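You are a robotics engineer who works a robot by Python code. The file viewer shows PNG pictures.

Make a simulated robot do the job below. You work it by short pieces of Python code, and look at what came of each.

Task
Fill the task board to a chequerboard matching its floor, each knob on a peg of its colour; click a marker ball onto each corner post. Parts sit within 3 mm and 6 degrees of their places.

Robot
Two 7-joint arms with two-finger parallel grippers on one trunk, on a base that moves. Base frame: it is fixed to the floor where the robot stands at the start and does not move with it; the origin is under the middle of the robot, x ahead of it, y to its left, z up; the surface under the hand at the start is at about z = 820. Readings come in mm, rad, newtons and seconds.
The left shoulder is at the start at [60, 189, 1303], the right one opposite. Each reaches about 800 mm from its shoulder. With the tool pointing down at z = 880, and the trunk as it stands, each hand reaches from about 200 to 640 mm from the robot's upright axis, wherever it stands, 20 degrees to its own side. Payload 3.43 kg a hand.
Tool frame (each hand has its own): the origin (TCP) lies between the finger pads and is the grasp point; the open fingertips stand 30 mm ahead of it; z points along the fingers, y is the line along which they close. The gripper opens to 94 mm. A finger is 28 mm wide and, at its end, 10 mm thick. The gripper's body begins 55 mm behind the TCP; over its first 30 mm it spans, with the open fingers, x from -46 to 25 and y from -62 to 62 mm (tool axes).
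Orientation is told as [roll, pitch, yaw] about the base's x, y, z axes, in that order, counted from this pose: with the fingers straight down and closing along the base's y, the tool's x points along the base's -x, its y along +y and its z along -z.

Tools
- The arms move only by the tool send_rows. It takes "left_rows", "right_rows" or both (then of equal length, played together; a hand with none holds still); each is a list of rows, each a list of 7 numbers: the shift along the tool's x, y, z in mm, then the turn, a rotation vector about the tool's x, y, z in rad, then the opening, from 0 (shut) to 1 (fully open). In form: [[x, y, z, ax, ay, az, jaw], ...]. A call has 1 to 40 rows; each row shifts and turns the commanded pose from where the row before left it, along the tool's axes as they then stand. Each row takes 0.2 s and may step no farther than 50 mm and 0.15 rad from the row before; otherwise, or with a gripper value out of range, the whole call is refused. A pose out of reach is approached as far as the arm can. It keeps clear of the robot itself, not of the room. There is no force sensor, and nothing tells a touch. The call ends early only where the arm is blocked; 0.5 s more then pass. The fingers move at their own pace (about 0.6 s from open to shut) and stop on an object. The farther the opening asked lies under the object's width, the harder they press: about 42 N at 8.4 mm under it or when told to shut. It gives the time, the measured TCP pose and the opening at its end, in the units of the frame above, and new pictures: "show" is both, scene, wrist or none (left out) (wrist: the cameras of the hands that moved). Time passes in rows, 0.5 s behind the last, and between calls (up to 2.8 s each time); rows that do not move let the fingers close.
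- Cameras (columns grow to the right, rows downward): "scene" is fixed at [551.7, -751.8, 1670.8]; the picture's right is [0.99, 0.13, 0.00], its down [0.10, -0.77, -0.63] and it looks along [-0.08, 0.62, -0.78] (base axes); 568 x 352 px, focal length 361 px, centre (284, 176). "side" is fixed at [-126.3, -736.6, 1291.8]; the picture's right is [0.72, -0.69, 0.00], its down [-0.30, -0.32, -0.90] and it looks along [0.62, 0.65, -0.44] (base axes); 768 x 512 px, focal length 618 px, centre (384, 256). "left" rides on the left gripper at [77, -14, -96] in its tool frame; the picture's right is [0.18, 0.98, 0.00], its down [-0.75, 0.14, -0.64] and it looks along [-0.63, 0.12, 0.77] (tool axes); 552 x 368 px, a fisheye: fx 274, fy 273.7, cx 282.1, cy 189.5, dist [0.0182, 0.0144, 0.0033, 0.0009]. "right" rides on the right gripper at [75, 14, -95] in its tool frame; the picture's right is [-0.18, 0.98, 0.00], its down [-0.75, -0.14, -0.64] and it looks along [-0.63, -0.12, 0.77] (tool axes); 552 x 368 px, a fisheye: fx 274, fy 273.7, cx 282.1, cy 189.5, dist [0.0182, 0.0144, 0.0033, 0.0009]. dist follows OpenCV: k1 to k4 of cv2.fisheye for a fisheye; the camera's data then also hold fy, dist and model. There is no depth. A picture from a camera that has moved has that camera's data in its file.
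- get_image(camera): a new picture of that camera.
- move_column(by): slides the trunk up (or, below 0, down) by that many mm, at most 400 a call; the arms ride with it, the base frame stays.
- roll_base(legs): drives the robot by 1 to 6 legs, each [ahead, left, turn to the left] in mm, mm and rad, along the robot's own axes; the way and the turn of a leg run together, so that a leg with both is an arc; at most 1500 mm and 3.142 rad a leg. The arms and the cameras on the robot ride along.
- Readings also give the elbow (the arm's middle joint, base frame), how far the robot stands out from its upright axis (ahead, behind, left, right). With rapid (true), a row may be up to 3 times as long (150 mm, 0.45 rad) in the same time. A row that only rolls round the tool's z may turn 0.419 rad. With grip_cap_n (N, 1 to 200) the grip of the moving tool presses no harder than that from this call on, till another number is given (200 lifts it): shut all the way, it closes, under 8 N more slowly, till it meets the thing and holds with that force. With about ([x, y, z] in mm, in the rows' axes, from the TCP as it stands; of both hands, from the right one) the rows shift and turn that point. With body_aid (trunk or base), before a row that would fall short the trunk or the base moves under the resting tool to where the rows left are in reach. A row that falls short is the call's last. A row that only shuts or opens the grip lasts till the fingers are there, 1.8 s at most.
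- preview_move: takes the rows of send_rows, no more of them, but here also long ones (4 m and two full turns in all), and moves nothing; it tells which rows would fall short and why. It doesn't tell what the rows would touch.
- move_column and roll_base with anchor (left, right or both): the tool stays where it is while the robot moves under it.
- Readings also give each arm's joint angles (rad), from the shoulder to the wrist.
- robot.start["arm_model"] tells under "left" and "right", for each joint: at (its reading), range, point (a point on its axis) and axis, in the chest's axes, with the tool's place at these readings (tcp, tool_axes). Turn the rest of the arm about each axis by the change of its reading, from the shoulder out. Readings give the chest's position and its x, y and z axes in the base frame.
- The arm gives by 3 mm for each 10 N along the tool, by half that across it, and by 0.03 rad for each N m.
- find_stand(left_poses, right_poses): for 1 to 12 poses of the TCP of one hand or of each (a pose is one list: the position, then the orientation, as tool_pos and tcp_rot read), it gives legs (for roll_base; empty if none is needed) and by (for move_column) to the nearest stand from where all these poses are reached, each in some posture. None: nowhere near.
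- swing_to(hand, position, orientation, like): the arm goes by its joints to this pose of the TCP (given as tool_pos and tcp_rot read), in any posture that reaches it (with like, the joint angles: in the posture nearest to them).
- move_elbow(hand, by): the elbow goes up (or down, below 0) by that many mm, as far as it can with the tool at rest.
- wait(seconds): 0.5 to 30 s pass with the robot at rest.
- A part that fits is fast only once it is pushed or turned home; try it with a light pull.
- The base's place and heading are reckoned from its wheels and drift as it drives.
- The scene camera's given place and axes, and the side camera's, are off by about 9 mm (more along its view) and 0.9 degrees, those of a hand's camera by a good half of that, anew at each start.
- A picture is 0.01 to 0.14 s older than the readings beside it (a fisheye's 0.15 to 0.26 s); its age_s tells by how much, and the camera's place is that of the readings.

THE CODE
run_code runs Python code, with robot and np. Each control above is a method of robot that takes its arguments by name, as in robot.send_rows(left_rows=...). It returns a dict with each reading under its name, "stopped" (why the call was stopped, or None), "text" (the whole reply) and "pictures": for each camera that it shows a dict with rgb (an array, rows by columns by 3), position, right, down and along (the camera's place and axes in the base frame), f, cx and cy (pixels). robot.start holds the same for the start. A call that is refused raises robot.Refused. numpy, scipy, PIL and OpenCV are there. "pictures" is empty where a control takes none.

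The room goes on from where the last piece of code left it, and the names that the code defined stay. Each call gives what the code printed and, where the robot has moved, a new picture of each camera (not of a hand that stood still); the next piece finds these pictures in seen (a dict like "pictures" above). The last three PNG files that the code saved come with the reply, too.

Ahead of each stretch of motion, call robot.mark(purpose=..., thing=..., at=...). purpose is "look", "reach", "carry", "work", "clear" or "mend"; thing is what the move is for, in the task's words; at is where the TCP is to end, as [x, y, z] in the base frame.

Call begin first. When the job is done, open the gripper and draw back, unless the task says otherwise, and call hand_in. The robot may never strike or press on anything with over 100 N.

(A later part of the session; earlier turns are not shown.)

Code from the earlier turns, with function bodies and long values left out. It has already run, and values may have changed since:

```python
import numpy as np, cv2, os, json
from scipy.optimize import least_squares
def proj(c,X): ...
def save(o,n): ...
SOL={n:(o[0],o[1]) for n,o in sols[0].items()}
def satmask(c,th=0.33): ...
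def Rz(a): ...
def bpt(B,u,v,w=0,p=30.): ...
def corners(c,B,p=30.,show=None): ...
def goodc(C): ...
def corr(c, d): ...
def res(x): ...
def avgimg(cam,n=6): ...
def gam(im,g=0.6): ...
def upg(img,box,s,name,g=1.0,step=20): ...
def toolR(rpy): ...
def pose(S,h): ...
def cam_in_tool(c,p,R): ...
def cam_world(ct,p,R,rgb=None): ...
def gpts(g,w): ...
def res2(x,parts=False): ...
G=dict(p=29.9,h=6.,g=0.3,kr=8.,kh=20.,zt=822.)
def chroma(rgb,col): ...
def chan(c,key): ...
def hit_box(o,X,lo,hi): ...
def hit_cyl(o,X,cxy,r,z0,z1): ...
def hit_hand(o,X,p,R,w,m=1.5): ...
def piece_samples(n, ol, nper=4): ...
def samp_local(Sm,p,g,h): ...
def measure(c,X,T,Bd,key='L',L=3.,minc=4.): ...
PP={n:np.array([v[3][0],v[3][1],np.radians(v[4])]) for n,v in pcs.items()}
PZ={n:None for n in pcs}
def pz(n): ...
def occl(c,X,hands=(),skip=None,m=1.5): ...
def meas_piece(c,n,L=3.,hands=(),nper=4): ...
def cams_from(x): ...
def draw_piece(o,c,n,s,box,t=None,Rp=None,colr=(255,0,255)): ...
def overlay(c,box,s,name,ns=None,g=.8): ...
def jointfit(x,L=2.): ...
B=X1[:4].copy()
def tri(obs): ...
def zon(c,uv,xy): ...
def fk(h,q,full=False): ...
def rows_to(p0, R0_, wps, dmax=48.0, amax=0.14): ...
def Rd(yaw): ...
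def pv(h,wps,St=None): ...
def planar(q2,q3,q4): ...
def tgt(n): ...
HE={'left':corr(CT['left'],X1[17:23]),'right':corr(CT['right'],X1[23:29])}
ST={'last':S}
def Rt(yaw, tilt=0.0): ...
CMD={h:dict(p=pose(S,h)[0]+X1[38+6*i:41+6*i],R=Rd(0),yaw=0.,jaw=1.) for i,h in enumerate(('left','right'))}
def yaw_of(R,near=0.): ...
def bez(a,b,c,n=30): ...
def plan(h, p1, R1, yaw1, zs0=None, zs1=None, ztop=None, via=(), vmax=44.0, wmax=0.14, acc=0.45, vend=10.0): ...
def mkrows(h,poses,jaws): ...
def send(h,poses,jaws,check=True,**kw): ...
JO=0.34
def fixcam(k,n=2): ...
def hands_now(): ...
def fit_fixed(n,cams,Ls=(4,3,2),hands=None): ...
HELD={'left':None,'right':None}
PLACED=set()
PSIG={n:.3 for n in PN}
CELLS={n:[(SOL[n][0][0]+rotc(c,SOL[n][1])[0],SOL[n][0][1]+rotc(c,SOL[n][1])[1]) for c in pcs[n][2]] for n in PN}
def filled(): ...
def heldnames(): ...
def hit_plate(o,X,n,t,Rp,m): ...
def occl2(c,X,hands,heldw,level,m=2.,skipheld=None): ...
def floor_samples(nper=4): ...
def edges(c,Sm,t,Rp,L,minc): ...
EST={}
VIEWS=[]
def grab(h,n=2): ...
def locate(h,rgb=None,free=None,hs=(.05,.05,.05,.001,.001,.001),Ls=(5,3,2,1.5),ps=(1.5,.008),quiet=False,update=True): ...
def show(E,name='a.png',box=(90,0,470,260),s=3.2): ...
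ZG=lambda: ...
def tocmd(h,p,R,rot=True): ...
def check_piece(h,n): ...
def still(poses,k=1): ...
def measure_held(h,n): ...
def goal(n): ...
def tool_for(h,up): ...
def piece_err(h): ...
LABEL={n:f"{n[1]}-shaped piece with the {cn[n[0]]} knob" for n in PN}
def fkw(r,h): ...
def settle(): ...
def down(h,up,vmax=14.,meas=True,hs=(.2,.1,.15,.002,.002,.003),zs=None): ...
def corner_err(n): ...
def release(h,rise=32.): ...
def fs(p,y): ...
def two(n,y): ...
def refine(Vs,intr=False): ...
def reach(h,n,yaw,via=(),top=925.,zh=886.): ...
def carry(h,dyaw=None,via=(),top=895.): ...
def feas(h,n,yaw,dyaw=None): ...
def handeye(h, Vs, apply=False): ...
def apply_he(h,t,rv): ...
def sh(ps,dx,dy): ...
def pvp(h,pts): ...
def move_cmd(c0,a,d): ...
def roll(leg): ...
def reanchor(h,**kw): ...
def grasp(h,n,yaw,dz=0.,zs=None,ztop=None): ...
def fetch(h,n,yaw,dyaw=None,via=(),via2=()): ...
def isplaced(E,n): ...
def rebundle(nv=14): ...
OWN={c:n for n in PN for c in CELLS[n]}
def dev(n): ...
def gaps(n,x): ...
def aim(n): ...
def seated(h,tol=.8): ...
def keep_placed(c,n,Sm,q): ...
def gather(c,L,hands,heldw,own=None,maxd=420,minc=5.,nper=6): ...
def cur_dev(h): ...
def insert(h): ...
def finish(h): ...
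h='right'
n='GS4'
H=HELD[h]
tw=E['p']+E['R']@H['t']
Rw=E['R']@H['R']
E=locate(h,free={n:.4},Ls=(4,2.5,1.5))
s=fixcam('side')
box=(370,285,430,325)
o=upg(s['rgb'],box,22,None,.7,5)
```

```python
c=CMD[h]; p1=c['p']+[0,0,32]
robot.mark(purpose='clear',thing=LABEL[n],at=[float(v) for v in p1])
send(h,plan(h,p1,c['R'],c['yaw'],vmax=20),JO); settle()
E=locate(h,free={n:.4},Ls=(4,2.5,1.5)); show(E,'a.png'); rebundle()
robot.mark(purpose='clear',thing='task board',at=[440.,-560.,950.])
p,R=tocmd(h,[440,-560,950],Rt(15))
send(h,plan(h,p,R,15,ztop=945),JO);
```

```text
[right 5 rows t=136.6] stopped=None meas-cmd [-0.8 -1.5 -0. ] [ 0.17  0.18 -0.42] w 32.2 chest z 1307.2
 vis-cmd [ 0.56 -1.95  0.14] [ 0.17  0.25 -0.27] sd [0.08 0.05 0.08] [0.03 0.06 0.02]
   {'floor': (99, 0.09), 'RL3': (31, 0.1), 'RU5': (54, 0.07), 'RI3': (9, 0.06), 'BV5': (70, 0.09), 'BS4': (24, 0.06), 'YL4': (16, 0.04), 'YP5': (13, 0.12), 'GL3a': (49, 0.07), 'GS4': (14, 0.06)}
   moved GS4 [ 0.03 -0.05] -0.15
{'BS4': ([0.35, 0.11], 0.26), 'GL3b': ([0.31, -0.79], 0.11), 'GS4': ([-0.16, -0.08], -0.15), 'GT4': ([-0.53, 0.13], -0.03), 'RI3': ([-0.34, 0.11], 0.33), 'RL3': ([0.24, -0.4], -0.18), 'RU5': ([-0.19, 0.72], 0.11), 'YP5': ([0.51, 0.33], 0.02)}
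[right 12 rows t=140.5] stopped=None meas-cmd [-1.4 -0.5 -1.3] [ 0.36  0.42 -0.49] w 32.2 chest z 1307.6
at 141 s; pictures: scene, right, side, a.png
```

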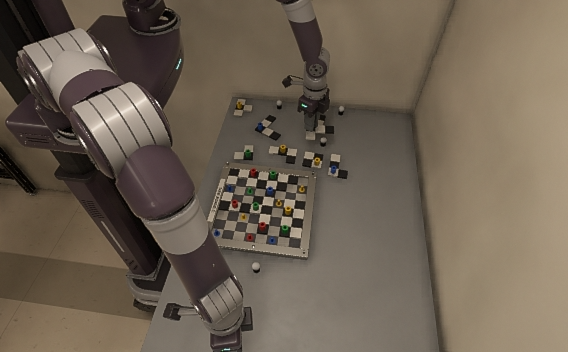

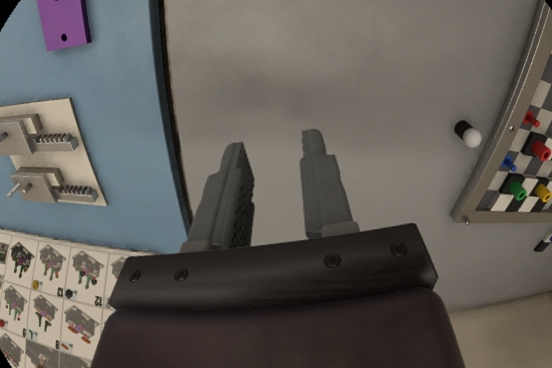

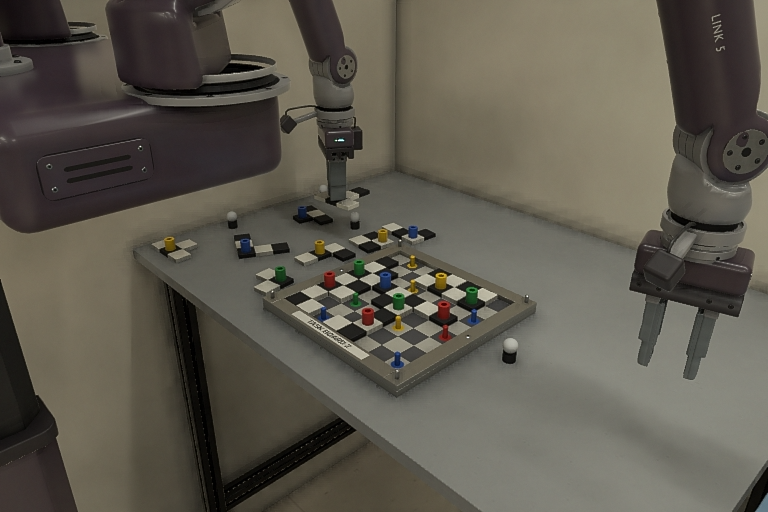

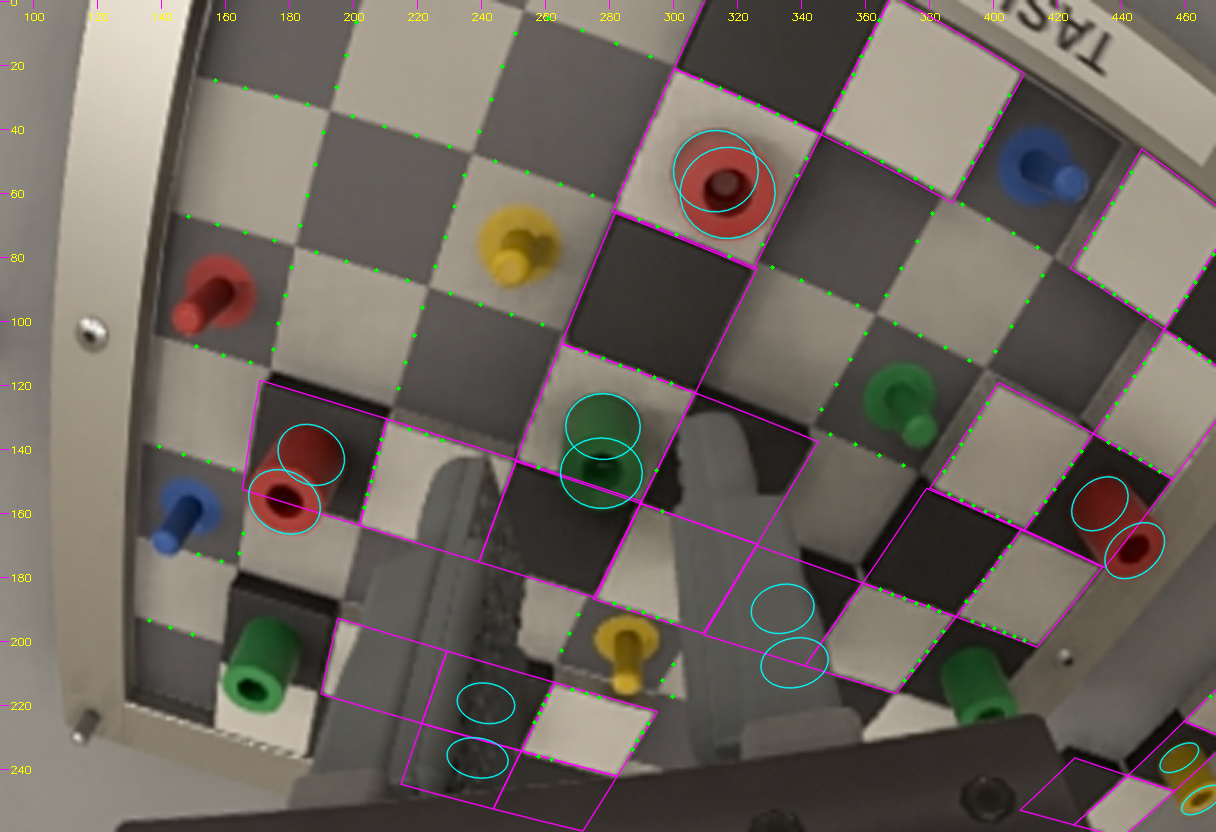

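```python
def check_fixed(ks=('side','scene'),apply=0.):
    cs=[fixcam(k,3) for k in ks]; Ms=[gather(c,1.5,hands_now(),[],None,2000,5.,8) for c in cs]; out={}
    for n in sorted(PLACED):
        ob=[(c,M[n]) for c,M in zip(cs,Ms) if n in M]
        if not ob: continue
        q0=PP[n].copy()
        f=lambda q:np.r_[np.concatenate([((proj(c,samp_local(m[0],G['p'],G['g'],G['h'])@Rz(q[2]).T+np.r_[q[:2],B[2]])-m[1])*m[2]).sum(1)/.2 for c,m in ob]),(q-q0)/[.6,.6,.012]]
        rr=least_squares(f,q0,loss='soft_l1'); a=corner_err(n); PP[n]=rr.x; b=corner_err(n); PP[n]=q0+apply*(rr.x-q0)
        print(n,'hand',a,'fixed',b,[len(m[0]) for c,m in ob],(np.median(abs(rr.fun))*.2).round(2))
    return cs
cs=check_fixed(apply=.3)
h='left'; E=locate(h,hs=(.3,.1,.3,.004,.004,.004),ps=(3,.008)); aim('RT5')
E=carry(h,89-5,top=893); show(E,'a.png');
```

```text
BS4 hand (array([0.35, 0.11]), 0.26) fixed (array([0.61, 0.33]), 0.66) [46, 33] 0.15
GL3b hand (array([ 0.31, -0.79]), 0.11) fixed (array([-0.17, -0.46]), 0.5) [13, 16] 0.1
GS4 hand (array([-0.16, -0.08]), -0.15) fixed (array([-0.28,  0.59]), -0.39) [46, 26] 0.14
GT4 hand (array([-0.53,  0.13]), -0.03) fixed (array([-0.29, -0.22]), 0.05) [21, 24] 0.07
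RI3 hand (array([-0.34,  0.11]), 0.33) fixed (array([-0.03,  0.43]), 0.26) [27, 17] 0.11
RL3 hand (array([ 0.24, -0.4 ]), -0.18) fixed (array([ 0.36, -0.25]), -0.33) [48, 26] 0.17
RU5 hand (array([-0.19,  0.72]), 0.11) fixed (array([0.12, 1.25]), 0.15) [72, 40] 0.16
YP5 hand (array([0.51, 0.33]), 0.02) fixed (array([0.47, 0.66]), -0.23) [67, 57] 0.15
 vis-cmd [ 0.23 -1.52  1.03] [0.28 0.18 0.35] sd [0.26 0.18 0.18] [0.04 0.09 0.04]
   {'floor': (32, 0.15), 'BL4': (7, 0.07), 'BT4': (61, 0.08), 'BS4': (18, 0.09), 'YO4': (35, 0.1), 'YL4': (48, 0.15), 'YP5': (39, 0.1), 'GT4': (18, 0.15), 'GL3b': (18, 0.04), 'held': (17, 0.12)}
   held t [ 0.94  0.06 41.58] change [ 0.02 -0.01 -0.14] [-0.11 -0.07  0.44] sd [0.09 0.06 0.17] [0.21 0.22 0.16]
 aim RT5 [-0.01  0.06] 0.14 least gap 0.8
[left 14 rows t=144.5] stopped=None meas-cmd [ 2.   0.9 -0.1] [0.31 0.26 0.16] w 15.2 chest z 1306.7
 vis-cmd [2.49 0.36 0.57] [0.24 0.31 0.25] sd [0.18 0.13 0.13] [0.09 0.11 0.05]
   {'floor': (54, 0.13), 'RL3': (25, 0.14), 'GL3b': (9, 0.11), 'held': (15, 0.06)}
   held t [ 0.88  0.02 41.77] change [-0.06 -0.04  0.19] [ 0.01 -0.    0.1 ] sd [0.13 0.09 0.15] [0.16 0.17 0.19]
 piece-goal [ 2.23  1.89 22.36] rot [-0.04  0.13 -0.19]
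at 145 s; pictures: scene, left, side, a.png
```

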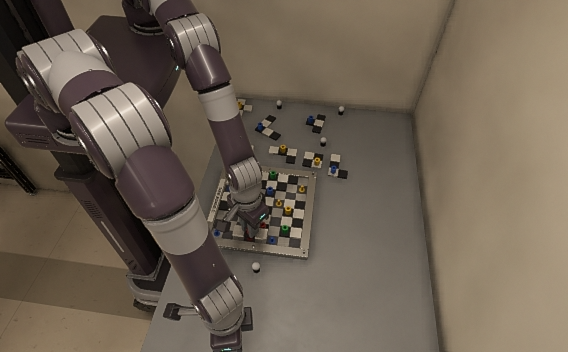

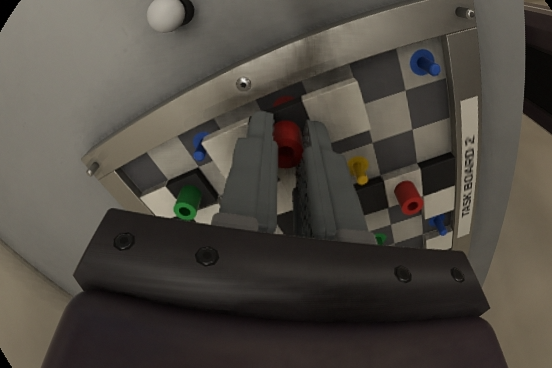

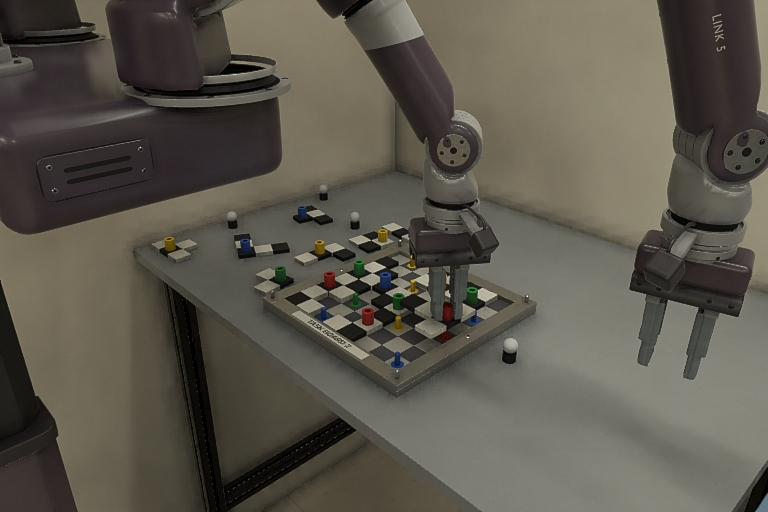

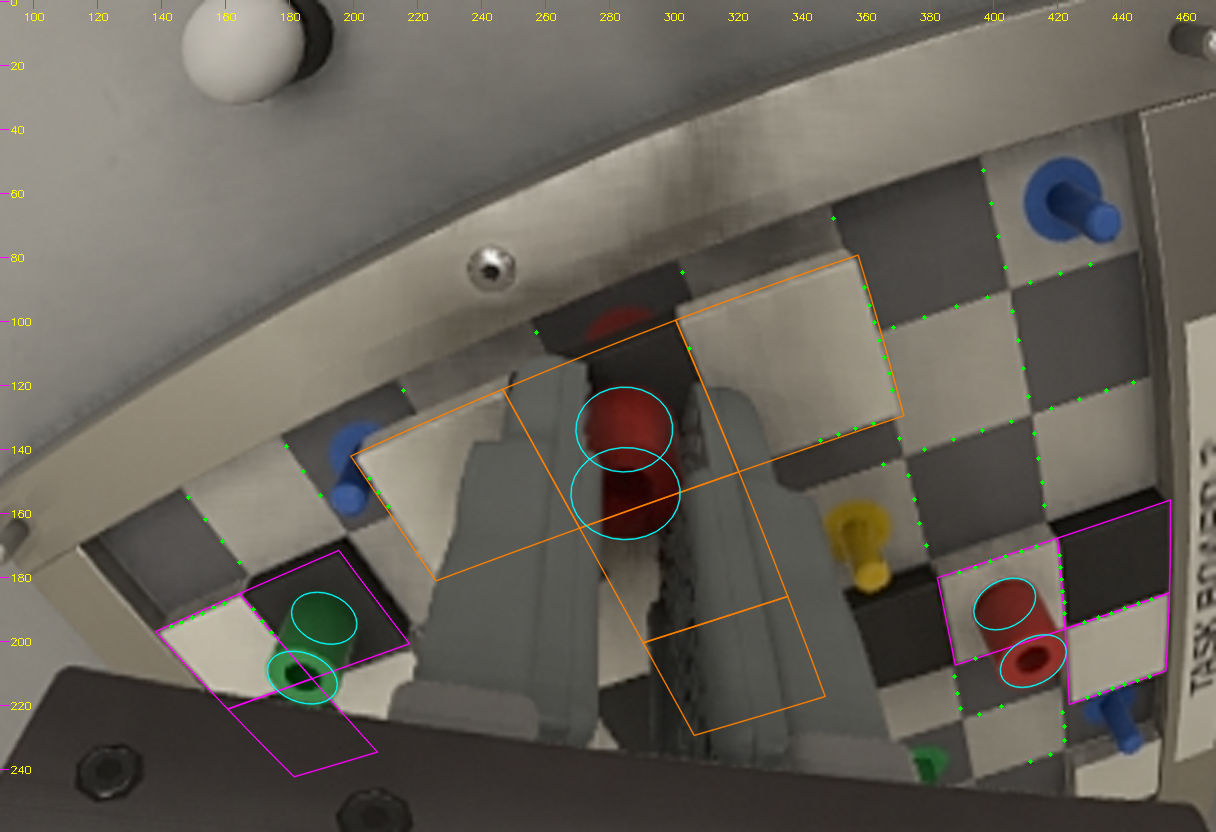

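```python
Eg=[V for V in VIEWS if V['h']=='left' and 'RT5' in V['PP'] and V['w']<17 and 'held' not in V][-1]
Vl=[Eg]+[V for V in VIEWS if V['h']=='left' and 'held' in V]
tg=(np.r_[Eg['PP']['RT5'][:2],G['zt']]-Eg['p'])@Eg['R']; Rg=Eg['R'].T@Rz(Eg['PP']['RT5'][2])
ct=dict(HE['left']); Sm=piece_samples('RT5',(ct['position']-tg)@Rg,7); rows=[]
for V in Vl:
    ct['rgb']=V['cam']['rgb']; ct.pop('_ch',None)
    X=samp_local(Sm,G['p'],G['g'],G['h'])@Rg.T+tg; z=np.zeros((len(Sm),1))
    uv,nn,ok,b=measure(ct,X,np.c_[Sm[:,5:7],z]@Rg.T,np.c_[Sm[:,7:9],z]@Rg.T,'L',2,4)
    ok&=~hit_hand(ct['position'],X,np.zeros(3),np.eye(3),15.2,1.)&~hit_cyl(ct['position'],X,tg,9,13,34)
    rows+= [np.where(ok,((uv-proj(ct,X))*nn).sum(1),np.nan),np.where(ok,b,np.nan).round()]
A=np.c_[Sm[:,[0,1,9]],np.array(rows).T]; print(A[~np.isnan(A[:,3])].round(2))
save(np.vstack([upg(V['cam']['rgb'],(190,70,390,200),4,None,.7) for V in Vl]),'a.png')
```

```text
[[-0.5   0.32  4.   -0.08 14.   -0.18 21.     nan   nan]
 [-0.5   0.21  4.    0.05 13.   -0.02 24.     nan   nan]
 [-0.5   0.11  4.    0.15  9.   -0.11 22.   -0.25  4.  ]
 [-0.5   0.    4.   -0.06 11.   -0.07 24.   -0.18  4.  ]
 [-0.5  -0.11  4.   -0.03 16.    0.03 30.     nan   nan]
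 [-0.5   1.32  3.    0.11 18.     nan   nan  0.51 18.  ]
 [-0.5   1.21  3.    0.1  17.     nan   nan  0.51 11.  ]
 [-0.5   1.11  3.   -0.1  15.     nan   nan  0.2   7.  ]
 [-0.5   1.    3.   -0.16 14.     nan   nan  0.53 14.  ]
 [-0.5   0.89  3.   -0.12 15.     nan   nan  0.23 10.  ]
 [-0.5   0.79  3.   -0.13 13.     nan   nan   nan   nan]
 [-0.5   0.68  3.   -0.29  8.     nan   nan  0.07 10.  ]
 [ 0.5   0.89  1.    0.02 19.     nan   nan -0.46 25.  ]
 [ 0.5   1.    1.   -0.09 18.     nan   nan -0.35 27.  ]
 [ 0.5   1.11  1.    0.06 18.     nan   nan -0.52 30.  ]
 [ 0.5   1.21  1.    0.08 21.   -0.31  7.   -0.54 35.  ]
 [ 0.5   1.32  1.    0.   19.   -0.73 10.   -0.62 38.  ]
 [-0.32  0.5   0.    0.24 19.    0.41 18.    0.6  34.  ]
 [-0.21  0.5   0.    0.35 12.    0.36 14.    0.5  31.  ]
 [ 0.32  1.5   1.    0.13 21.    0.27 14.    0.5  15.  ]
 [ 0.21  1.5   1.   -0.01 22.    0.15 15.    0.26 17.  ]
 [ 0.11  1.5   1.    0.03 24.    0.04 27.    0.33 17.  ]
 [ 0.    1.5   1.   -0.12 27.   -0.2  30.    0.13 16.  ]
 [-0.11  1.5   1.    0.17 26.   -0.05 31.    0.18 38.  ]
 [-0.21  1.5   1.   -0.16 28.   -0.27 31.   -0.17 40.  ]
 [-0.32  1.5   1.    0.35 24.   -0.36 27.   -0.08 34.  ]
 [-0.5  -1.    3.    0.04 24.   -0.62  9.   -0.97 12.  ]
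 [-0.5  -1.11  3.    0.17 28.   -0.43 14.   -0.73 14.  ]
 [-0.5  -1.21  3.    0.02 26.   -0.52 19.   -0.74 20.  ]
 [-0.5  -1.32  3.    0.13 26.   -0.43 19.   -0.56 25.  ]
 [-0.32 -1.5   1.    0.15 23.    0.26 11.    0.15 56.  ]
 [-0.21 -1.5   1.    0.16 24.    0.15 23.    0.09 46.  ]
 [-0.11 -1.5   1.    0.01 26.   -0.01 31.    0.04 48.  ]
 [ 0.   -1.5   1.    0.08 24.   -0.11 19.    0.17 15.  ]
 [ 0.79 -0.5   1.   -0.39 24.   -0.88 28.     nan   nan]
 [ 0.89 -0.5   1.   -0.04 20.   -0.51 14.   -0.43  8.  ]
 [ 1.   -0.5   1.   -0.2  27.   -0.88 16.     nan   nan]
 [ 1.11 -0.5   1.   -0.17 23.   -0.8  17.     nan   nan]
 [ 1.21 -0.5   1.   -0.11 21.   -0.85 15.     nan   nan]
 [ 1.32 -0.5   1.    0.02 20.   -0.71 15.     nan   nan]]
at 145 s; pictures: a.png
```

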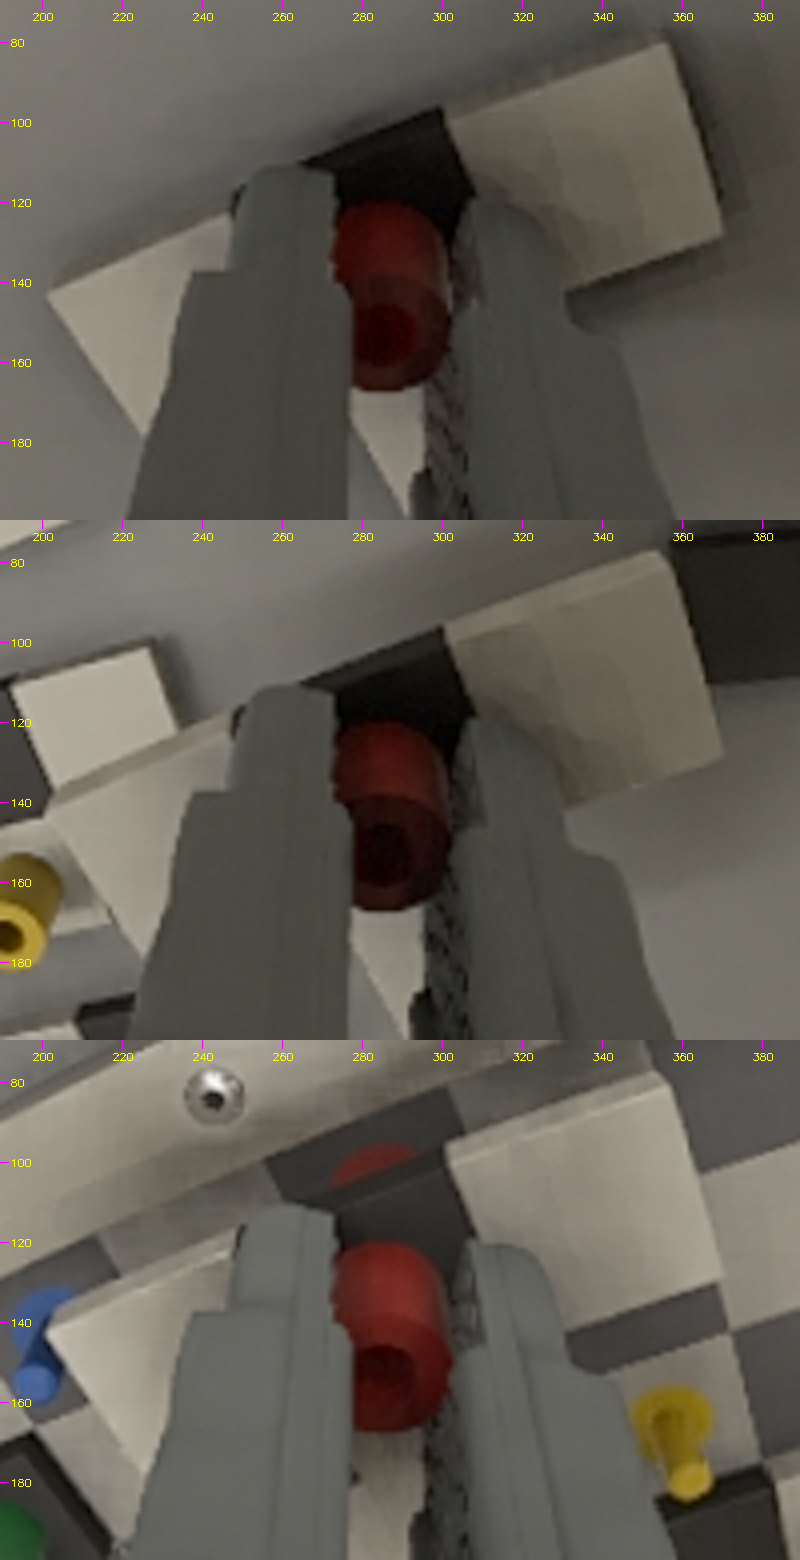

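```python
E=insert('left')
```

```text
[left 3 rows t=145.9] stopped=None meas-cmd [ 2.   0.5 -0.1] [ 0.25  0.34 -0.03] w 15.2 chest z 1306.7
 vis-cmd [2.   1.04 0.65] [0.15 0.35 0.05] sd [0.22 0.13 0.15] [0.11 0.13 0.08]
   {'floor': (43, 0.13), 'RL3': (25, 0.12), 'GL3b': (5, 0.1), 'held': (18, 0.1)}
   held t [ 0.89  0.02 41.8 ] change [ 0.01 -0.    0.02] [ 0.   -0.    0.07] sd [0.1  0.06 0.11] [0.11 0.11 0.13]
 piece-goal [-0.53  0.61 10.36] rot [-0.09  0.03 -0.27]
 piece-goal [-0.53  0.61 10.36] rot [-0.09  0.03 -0.27]
  gap now 0.33
[left 3 rows t=147.2] stopped=None meas-cmd [1.2 1.  0.1] [0.28 0.57 0.26] w 15.2 chest z 1308.5
 vis-cmd [2.19 0.56 1.08] [0.15 0.42 0.3 ] sd [0.2  0.17 0.13] [0.12 0.14 0.1 ]
   {'floor': (42, 0.08), 'RL3': (25, 0.11), 'held': (19, 0.04)}
   held t [ 0.89  0.02 41.82] change [0.01 0.   0.02] [-0.   -0.01  0.09] sd [0.1  0.06 0.11] [0.11 0.11 0.12]
 piece-goal [ 0.14 -0.5   0.21] rot [0.   0.07 0.16]
 piece-goal [ 0.14 -0.5   0.21] rot [0.   0.07 0.16]
  gap 0.17
 piece-goal [ 0.14 -0.5   0.21] rot [0.   0.07 0.16]
[left 5 rows t=149.4] stopped=None meas-cmd [ 0.4  0.4 -1. ] [0.42 0.06 0.21] w 32.3 chest z 1308.4
 vis-cmd [ 2.03  0.68 -0.  ] [0.19 0.23 0.38] sd [0.24 0.16 0.15] [0.11 0.12 0.07]
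   {'floor': (43, 0.12), 'RT5': (31, 0.08), 'RL3': (22, 0.11), 'RI3': (12, 0.08), 'GL3b': (7, 0.14)}
   moved RT5 [0.13 0.05] -0.04
 placed RT5 (array([ 0.25, -0.39]), 0.26)
{'BS4': ([0.43, 0.18], 0.33), 'GL3b': ([0.33, -0.71], 0.21), 'GS4': ([-0.16, -0.01], -0.19), 'GT4': ([-0.53, 0.05], -0.01), 'RI3': ([-0.27, 0.11], 0.37), 'RL3': ([0.23, -0.39], -0.19), 'RT5': ([0.22, -0.42], 0.24), 'RU5': ([-0.19, 0.74], 0.11), 'YP5': ([0.51, 0.35], 0.01)}
at 150 s; pictures: scene, left, side, a.png, b.png
```

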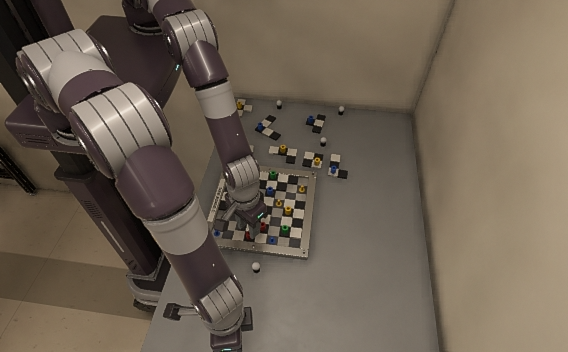

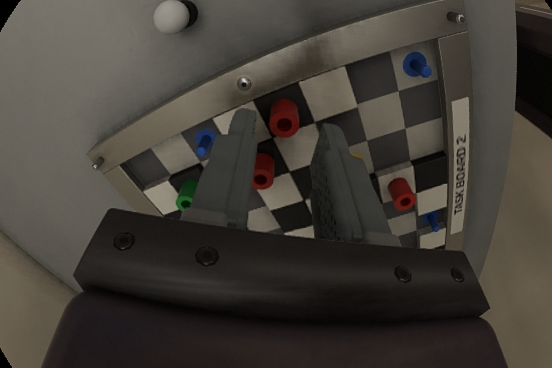

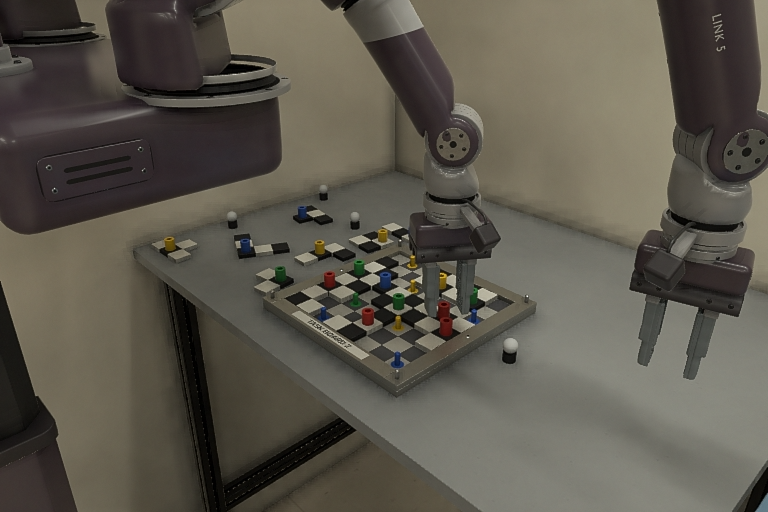

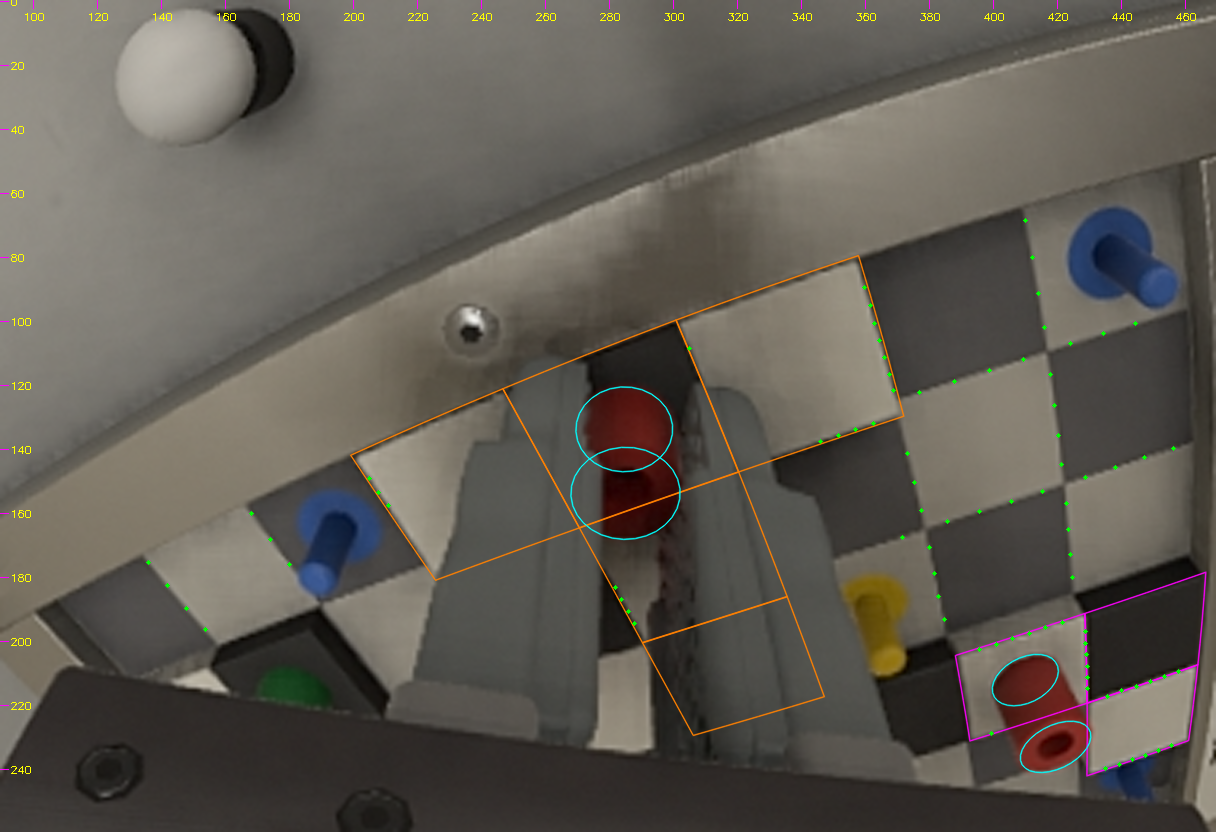

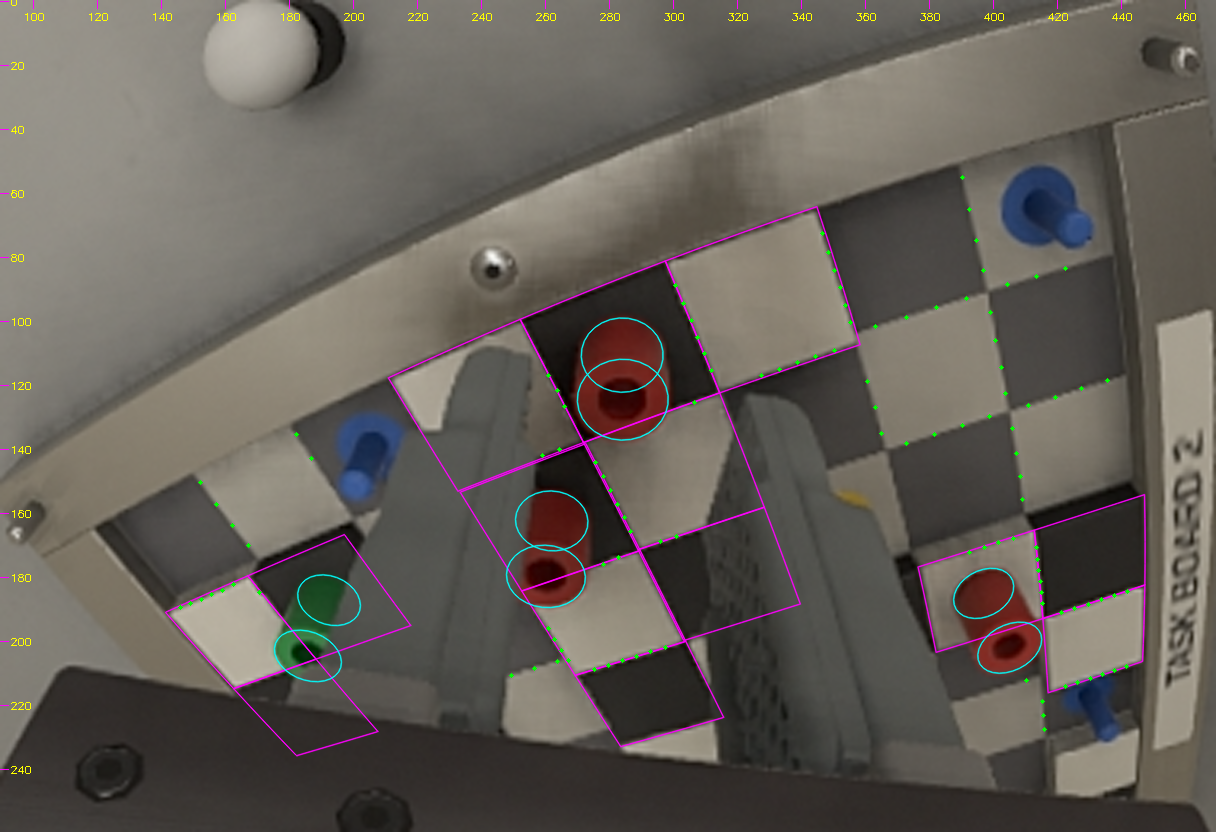

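```python
FR=dict(ao=141.7,ai=120.2,z=7.8)
def frame_samples(c):
    ol=(c['position']-B[:3])@Rz(B[3]); out=[]
    for d in(np.array([1.,0]),np.array([-1.,0]),np.array([0,1.]),np.array([0,-1.])):
        t=np.array([-d[1],d[0]])
        for s in np.arange(-112,113,8.):
            if ol[:2]@d<FR['ao']-4: out.append([*d,s*1.2,0])      # outer top edge, seen from inside
            out.append([*d,s,1 if ol[:2]@d>FR['ai'] else 2])       # inner top edge: hiding / facing
    return np.array(out)
def frame_pts(Fs,ao,ai,z):
    d=Fs[:,:2]; t=np.c_[-d[:,1],d[:,0]]; a=np.where(Fs[:,3]==0,ao,ai)
    return np.c_[d*a[:,None]+t*Fs[:,2:3],np.full(len(Fs),z)]@Rz(B[3]).T+B[:3],np.c_[t,0*a]@Rz(B[3]).T,np.c_[d,0*a]@Rz(B[3]).T
def meas_frame(c,L,hands,heldw):
    Fs=frame_samples(c); X,T,D=frame_pts(Fs,FR['ao'],FR['ai'],FR['z'])
    Dd=D*np.where(Fs[:,3]==0,-1,1)[:,None]
    uv,nn,ok,b=measure(c,X,T,Dd,'L',L,6.); uv2,nn2,ok2,b2=measure(c,X,T,-Dd,'L',L,6.)
    sw=ok2&(~ok|(b2>1.5*b))&(Fs[:,3]==0); uv[sw]=uv2[sw]; ok|=sw
    ok&=~occl2(c,X,hands,heldw,'top',3.)&((X-c['position'])@c['along']>20)&(np.linalg.norm(X-c['position'],axis=1)<300)
    return Fs[ok],uv[ok],nn[ok]
ob=[]
for V in VIEWS:
    if len(V['M'].get('floor',[[]])[0])>90 and 'held' not in V:
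        m=meas_frame(V['cam'],2.5,[(V['p'],V['R'],V['w'])],[]); ob.append((V['cam'],m))
def f(y): return np.concatenate([((proj(c,frame_pts(m[0],*y[:3])[0]+[y[3],y[4],0])-m[1])*m[2]).sum(1) for c,m in ob if len(m[0])])
rr=least_squares(f,[141.7,120.2,7.8,0,0],loss='cauchy',f_scale=.3); print(rr.x,len(ob))
K=np.concatenate([m[0] for c,m in ob])
for k in range(3):
    for d in((1,0),(-1,0),(0,1),(0,-1)):
        s=(K[:,3]==k)&(K[:,0]==d[0])&(K[:,1]==d[1])
        if s.sum(): print(k,d,s.sum(),np.percentile(rr.fun[s],[10,25,50,75,90]).round(2))
```

```text
[142.319 120.31    7.285   0.018   0.078] 10
0 (1, 0) 31 [-0.44 -0.17 -0.04  0.01  0.12]
0 (-1, 0) 48 [-1.91 -0.3   0.    0.12  0.18]
0 (0, 1) 54 [-0.01  0.06  0.13  0.22  0.28]
0 (0, -1) 91 [-0.27 -0.2  -0.    0.14  0.24]
1 (1, 0) 21 [-0.36 -0.22  0.09  0.17  0.23]
1 (-1, 0) 25 [-0.47 -0.43  0.02  0.13  0.63]
1 (0, -1) 8 [0.36 0.39 0.42 0.62 0.74]
2 (1, 0) 33 [-0.43 -0.1   0.05  0.27  0.45]
2 (-1, 0) 71 [-0.28  0.01  0.19  0.34  0.43]
2 (0, 1) 53 [-0.15 -0.04  0.21  0.54  0.7 ]
2 (0, -1) 130 [-0.27 -0.14 -0.05  0.03  0.11]
at 150 s; pictures: none, as the robot has not moved
```

```python
FR.update(ao=142.3,ai=120.3,z=7.3)
_g5=gather
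def gather(c,L,hands,heldw,own=None,maxd=420,minc=5.,nper=6):
    M=_g5(c,L,hands,heldw,own,maxd,minc,nper)
    Fs,uv,nn=meas_frame(c,L,hands,heldw)
    if len(Fs)>1:
        Fs,uv,nn=Fs[::2],uv[::2],nn[::2]
        Xb=(frame_pts(Fs,FR['ao'],FR['ai'],FR['z'])[0]-B[:3])@Rz(B[3])
        Sm=np.zeros((len(Fs),10)); Sm[:,:2]=Xb[:,:2]/G['p']; Sm[:,4]=Xb[:,2]/G['h']
        M['floor']=tuple(np.r_[a,b] for a,b in zip(M['floor'],(Sm,uv,nn))) if 'floor' in M else (Sm,uv,nn)
    return M
_gaps=gaps
def gaps(n,x):
    g=_gaps(n,x); fr=[]
    for r,q in CELLS[n]:
        for dr,dq in((1,0),(-1,0),(0,1),(0,-1)):
            o=OWN.get((r+dr,q+dq))
            if o!=n: fr+=[o is None]*2
    return g+.35*np.array(fr)
y=handeye('left',[V for V in VIEWS if V['h']=='left'][-5:])
aim('BV5')
E=fetch('left','BV5',78); show(E,'a.png');
```

```text
X [-0.36 -0.36 -0.07] [-0.04  0.1  -0.03] W [ 0.09 -0.21  0.61] [-0.03 -0.04  0.08] sd [0.48 0.54 0.66] [0.07 0.07 0.12] rms 0.53
 aim BV5 [ 0.02 -0.1 ] -0.27 least gap 0.51
BV5 78 every row is in reach
[left 13 rows t=152.9] stopped=None meas-cmd [0.7 3.  1.5] [0.17 0.41 0.3 ] w 32.3 chest z 1312.0
 vis-cmd [1.23 0.66 1.75] [0.02 0.5  0.4 ] sd [0.41 0.35 0.18] [0.16 0.11 0.1 ]
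   {'BT4': (42, 0.05), 'BV5': (63, 0.11), 'YL4': (9, 0.04), 'YT4': (13, 0.06)}
   moved BV5 [ 0.11 -0.08] -0.08
 knob in tool [-0.4  -1.18 67.94]
[left 5 rows t=155.0] stopped=None meas-cmd [0.1 1.2 1.1] [-0.    0.39  0.27] w 15.7 chest z 1312.0
 vis-cmd [ 0.98 -0.69  1.64] [-0.    0.41  0.41] sd [0.37 0.31 0.18] [0.19 0.09 0.1 ]
   {'BT4': (24, 0.02), 'BV5': (40, 0.11), 'YL4': (13, 0.07), 'YT4': (22, 0.07)}
   moved BV5 [-0.1  -0.15] 0.04
 held [-1.21  0.17 39.89] tilt [ 0.01 -0.1 ]
[left 14 rows t=159.2] stopped=None meas-cmd [ 1.3  0.4 -1.4] [0.05 0.22 0.27] w 14.8 chest z 1311.1
 vis-cmd [ 3.46  0.88 -0.86] [-0.01  0.45  0.41] sd [0.16 0.12 0.17] [0.12 0.08 0.05]
   {'floor': (54, 0.13), 'RT5': (14, 0.19), 'YP5': (23, 0.1), 'GL3b': (9, 0.09), 'held': (25, 0.18)}
   held t [-1.06  0.24 39.96] change [0.16 0.07 0.07] [0.06 0.02 0.28] sd [0.15 0.07 0.21] [0.15 0.17 0.16]
 piece-goal [ 2.41  1.4  20.43] rot [-0.01 -0.01 -0.28]
at 160 s; pictures: scene, left, side, c.png, a.png
```

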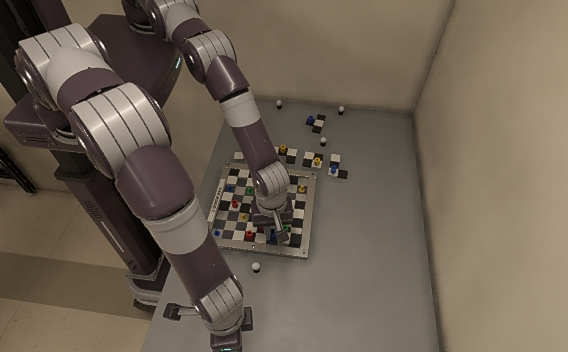

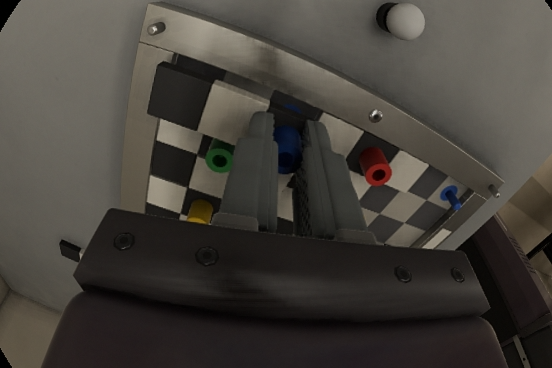

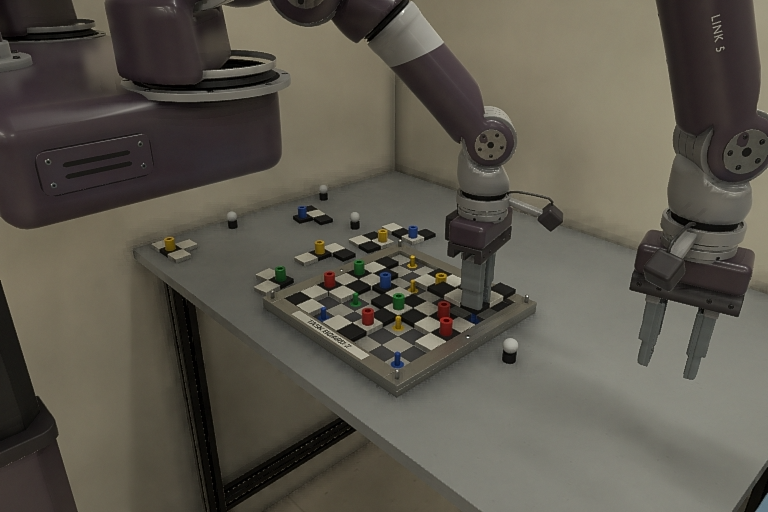

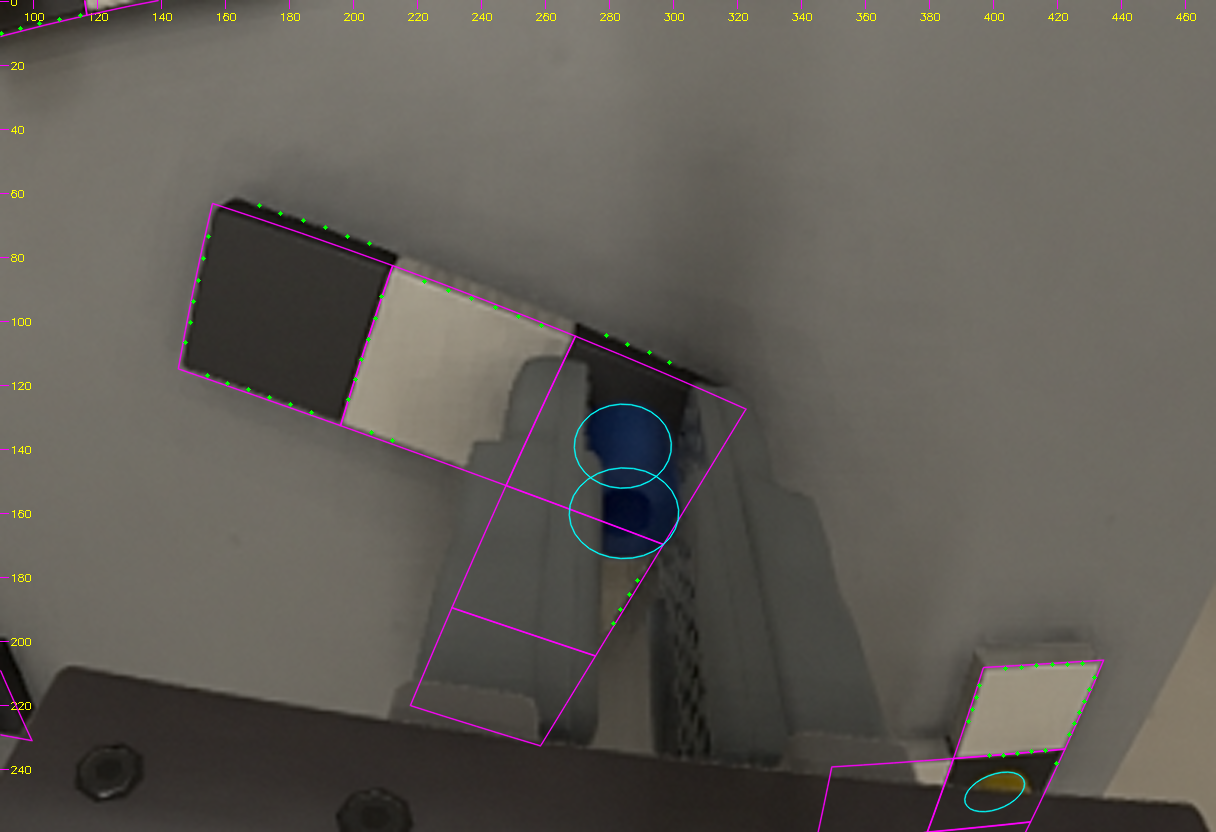

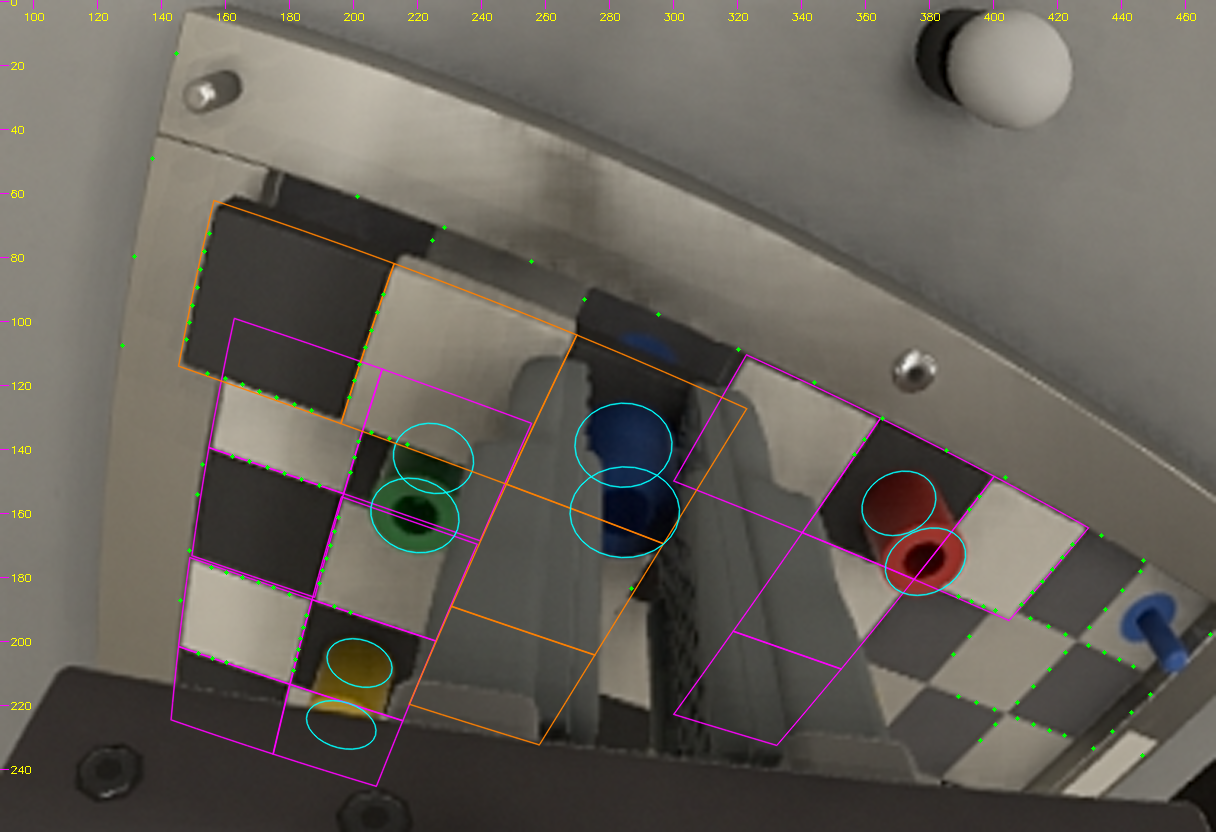

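```python
HOV=24.5
E=insert('left')
```

```text
[left 3 rows t=160.7] stopped=None meas-cmd [ 2.1  0.9 -0.4] [ 0.04  0.21 -0.  ] w 14.8 chest z 1311.1
 vis-cmd [ 3.34  1.35 -0.13] [-0.1   0.55  0.25] sd [0.18 0.18 0.14] [0.12 0.09 0.08]
   {'floor': (44, 0.12), 'RT5': (12, 0.1), 'YP5': (18, 0.05), 'GL3b': (10, 0.08), 'held': (27, 0.15)}
   held t [-1.09  0.23 39.97] change [-0.04 -0.01  0.  ] [0.04 0.02 0.11] sd [0.11 0.05 0.12] [0.1  0.11 0.12]
 piece-goal [-0.18  0.45 11.03] rot [-0.11  0.04 -0.27]
 piece-goal [-0.18  0.45 11.03] rot [-0.11  0.04 -0.27]
  gap now 0.13
[left 3 rows t=162.0] stopped=None meas-cmd [ 1.9  1.5 -1.2] [-0.05  0.44  0.19] w 14.8 chest z 1311.2
 vis-cmd [ 2.97  1.47 -0.21] [0.1  0.62 0.33] sd [0.14 0.09 0.16] [0.13 0.08 0.06]
   {'floor': (37, 0.09), 'RT5': (12, 0.09), 'YP5': (15, 0.05), 'GL3b': (18, 0.07), 'held': (13, 0.07)}
   held t [-1.12  0.25 40.02] change [-0.03  0.02  0.05] [0.   0.01 0.06] sd [0.12 0.05 0.13] [0.11 0.11 0.14]
 piece-goal [-0.45  0.28 -0.33] rot [0.18 0.07 0.02]
 piece-goal [-0.45  0.28 -0.33] rot [0.18 0.07 0.02]
  gap 0.23
 piece-goal [-0.45  0.28 -0.33] rot [0.18 0.07 0.02]
[left 5 rows t=164.2] stopped=None meas-cmd [ 1.9  1.9 -1. ] [0.11 0.24 0.19] w 32.2 chest z 1311.1
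 vis-cmd [3.34 0.74 0.05] [0.03 0.44 0.34] sd [0.22 0.13 0.15] [0.11 0.09 0.06]
   {'floor': (47, 0.17), 'RT5': (11, 0.09), 'RI3': (12, 0.1), 'BV5': (23, 0.07), 'YP5': (9, 0.07), 'GS4': (5, 0.07), 'GL3b': (13, 0.12)}
   moved BV5 [ 0.21 -0.1 ] -0.01
 placed BV5 (array([-0.21,  0.08]), -0.26)
{'BS4': ([0.46, 0.22], 0.37), 'BV5': ([-0.23, 0.04], -0.27), 'GL3b': ([0.38, -0.63], 0.26), 'GS4': ([-0.16, 0.03], -0.17), 'GT4': ([-0.48, 0.05], -0.05), 'RI3': ([-0.24, 0.11], 0.34), 'RL3': ([0.23, -0.39], -0.19), 'RT5': ([0.16, -0.43], 0.19), 'RU5': ([-0.2, 0.74], 0.11), 'YP5': ([0.56, 0.34], -0.02)}
at 165 s; pictures: scene, left, side, a.png, b.png
```

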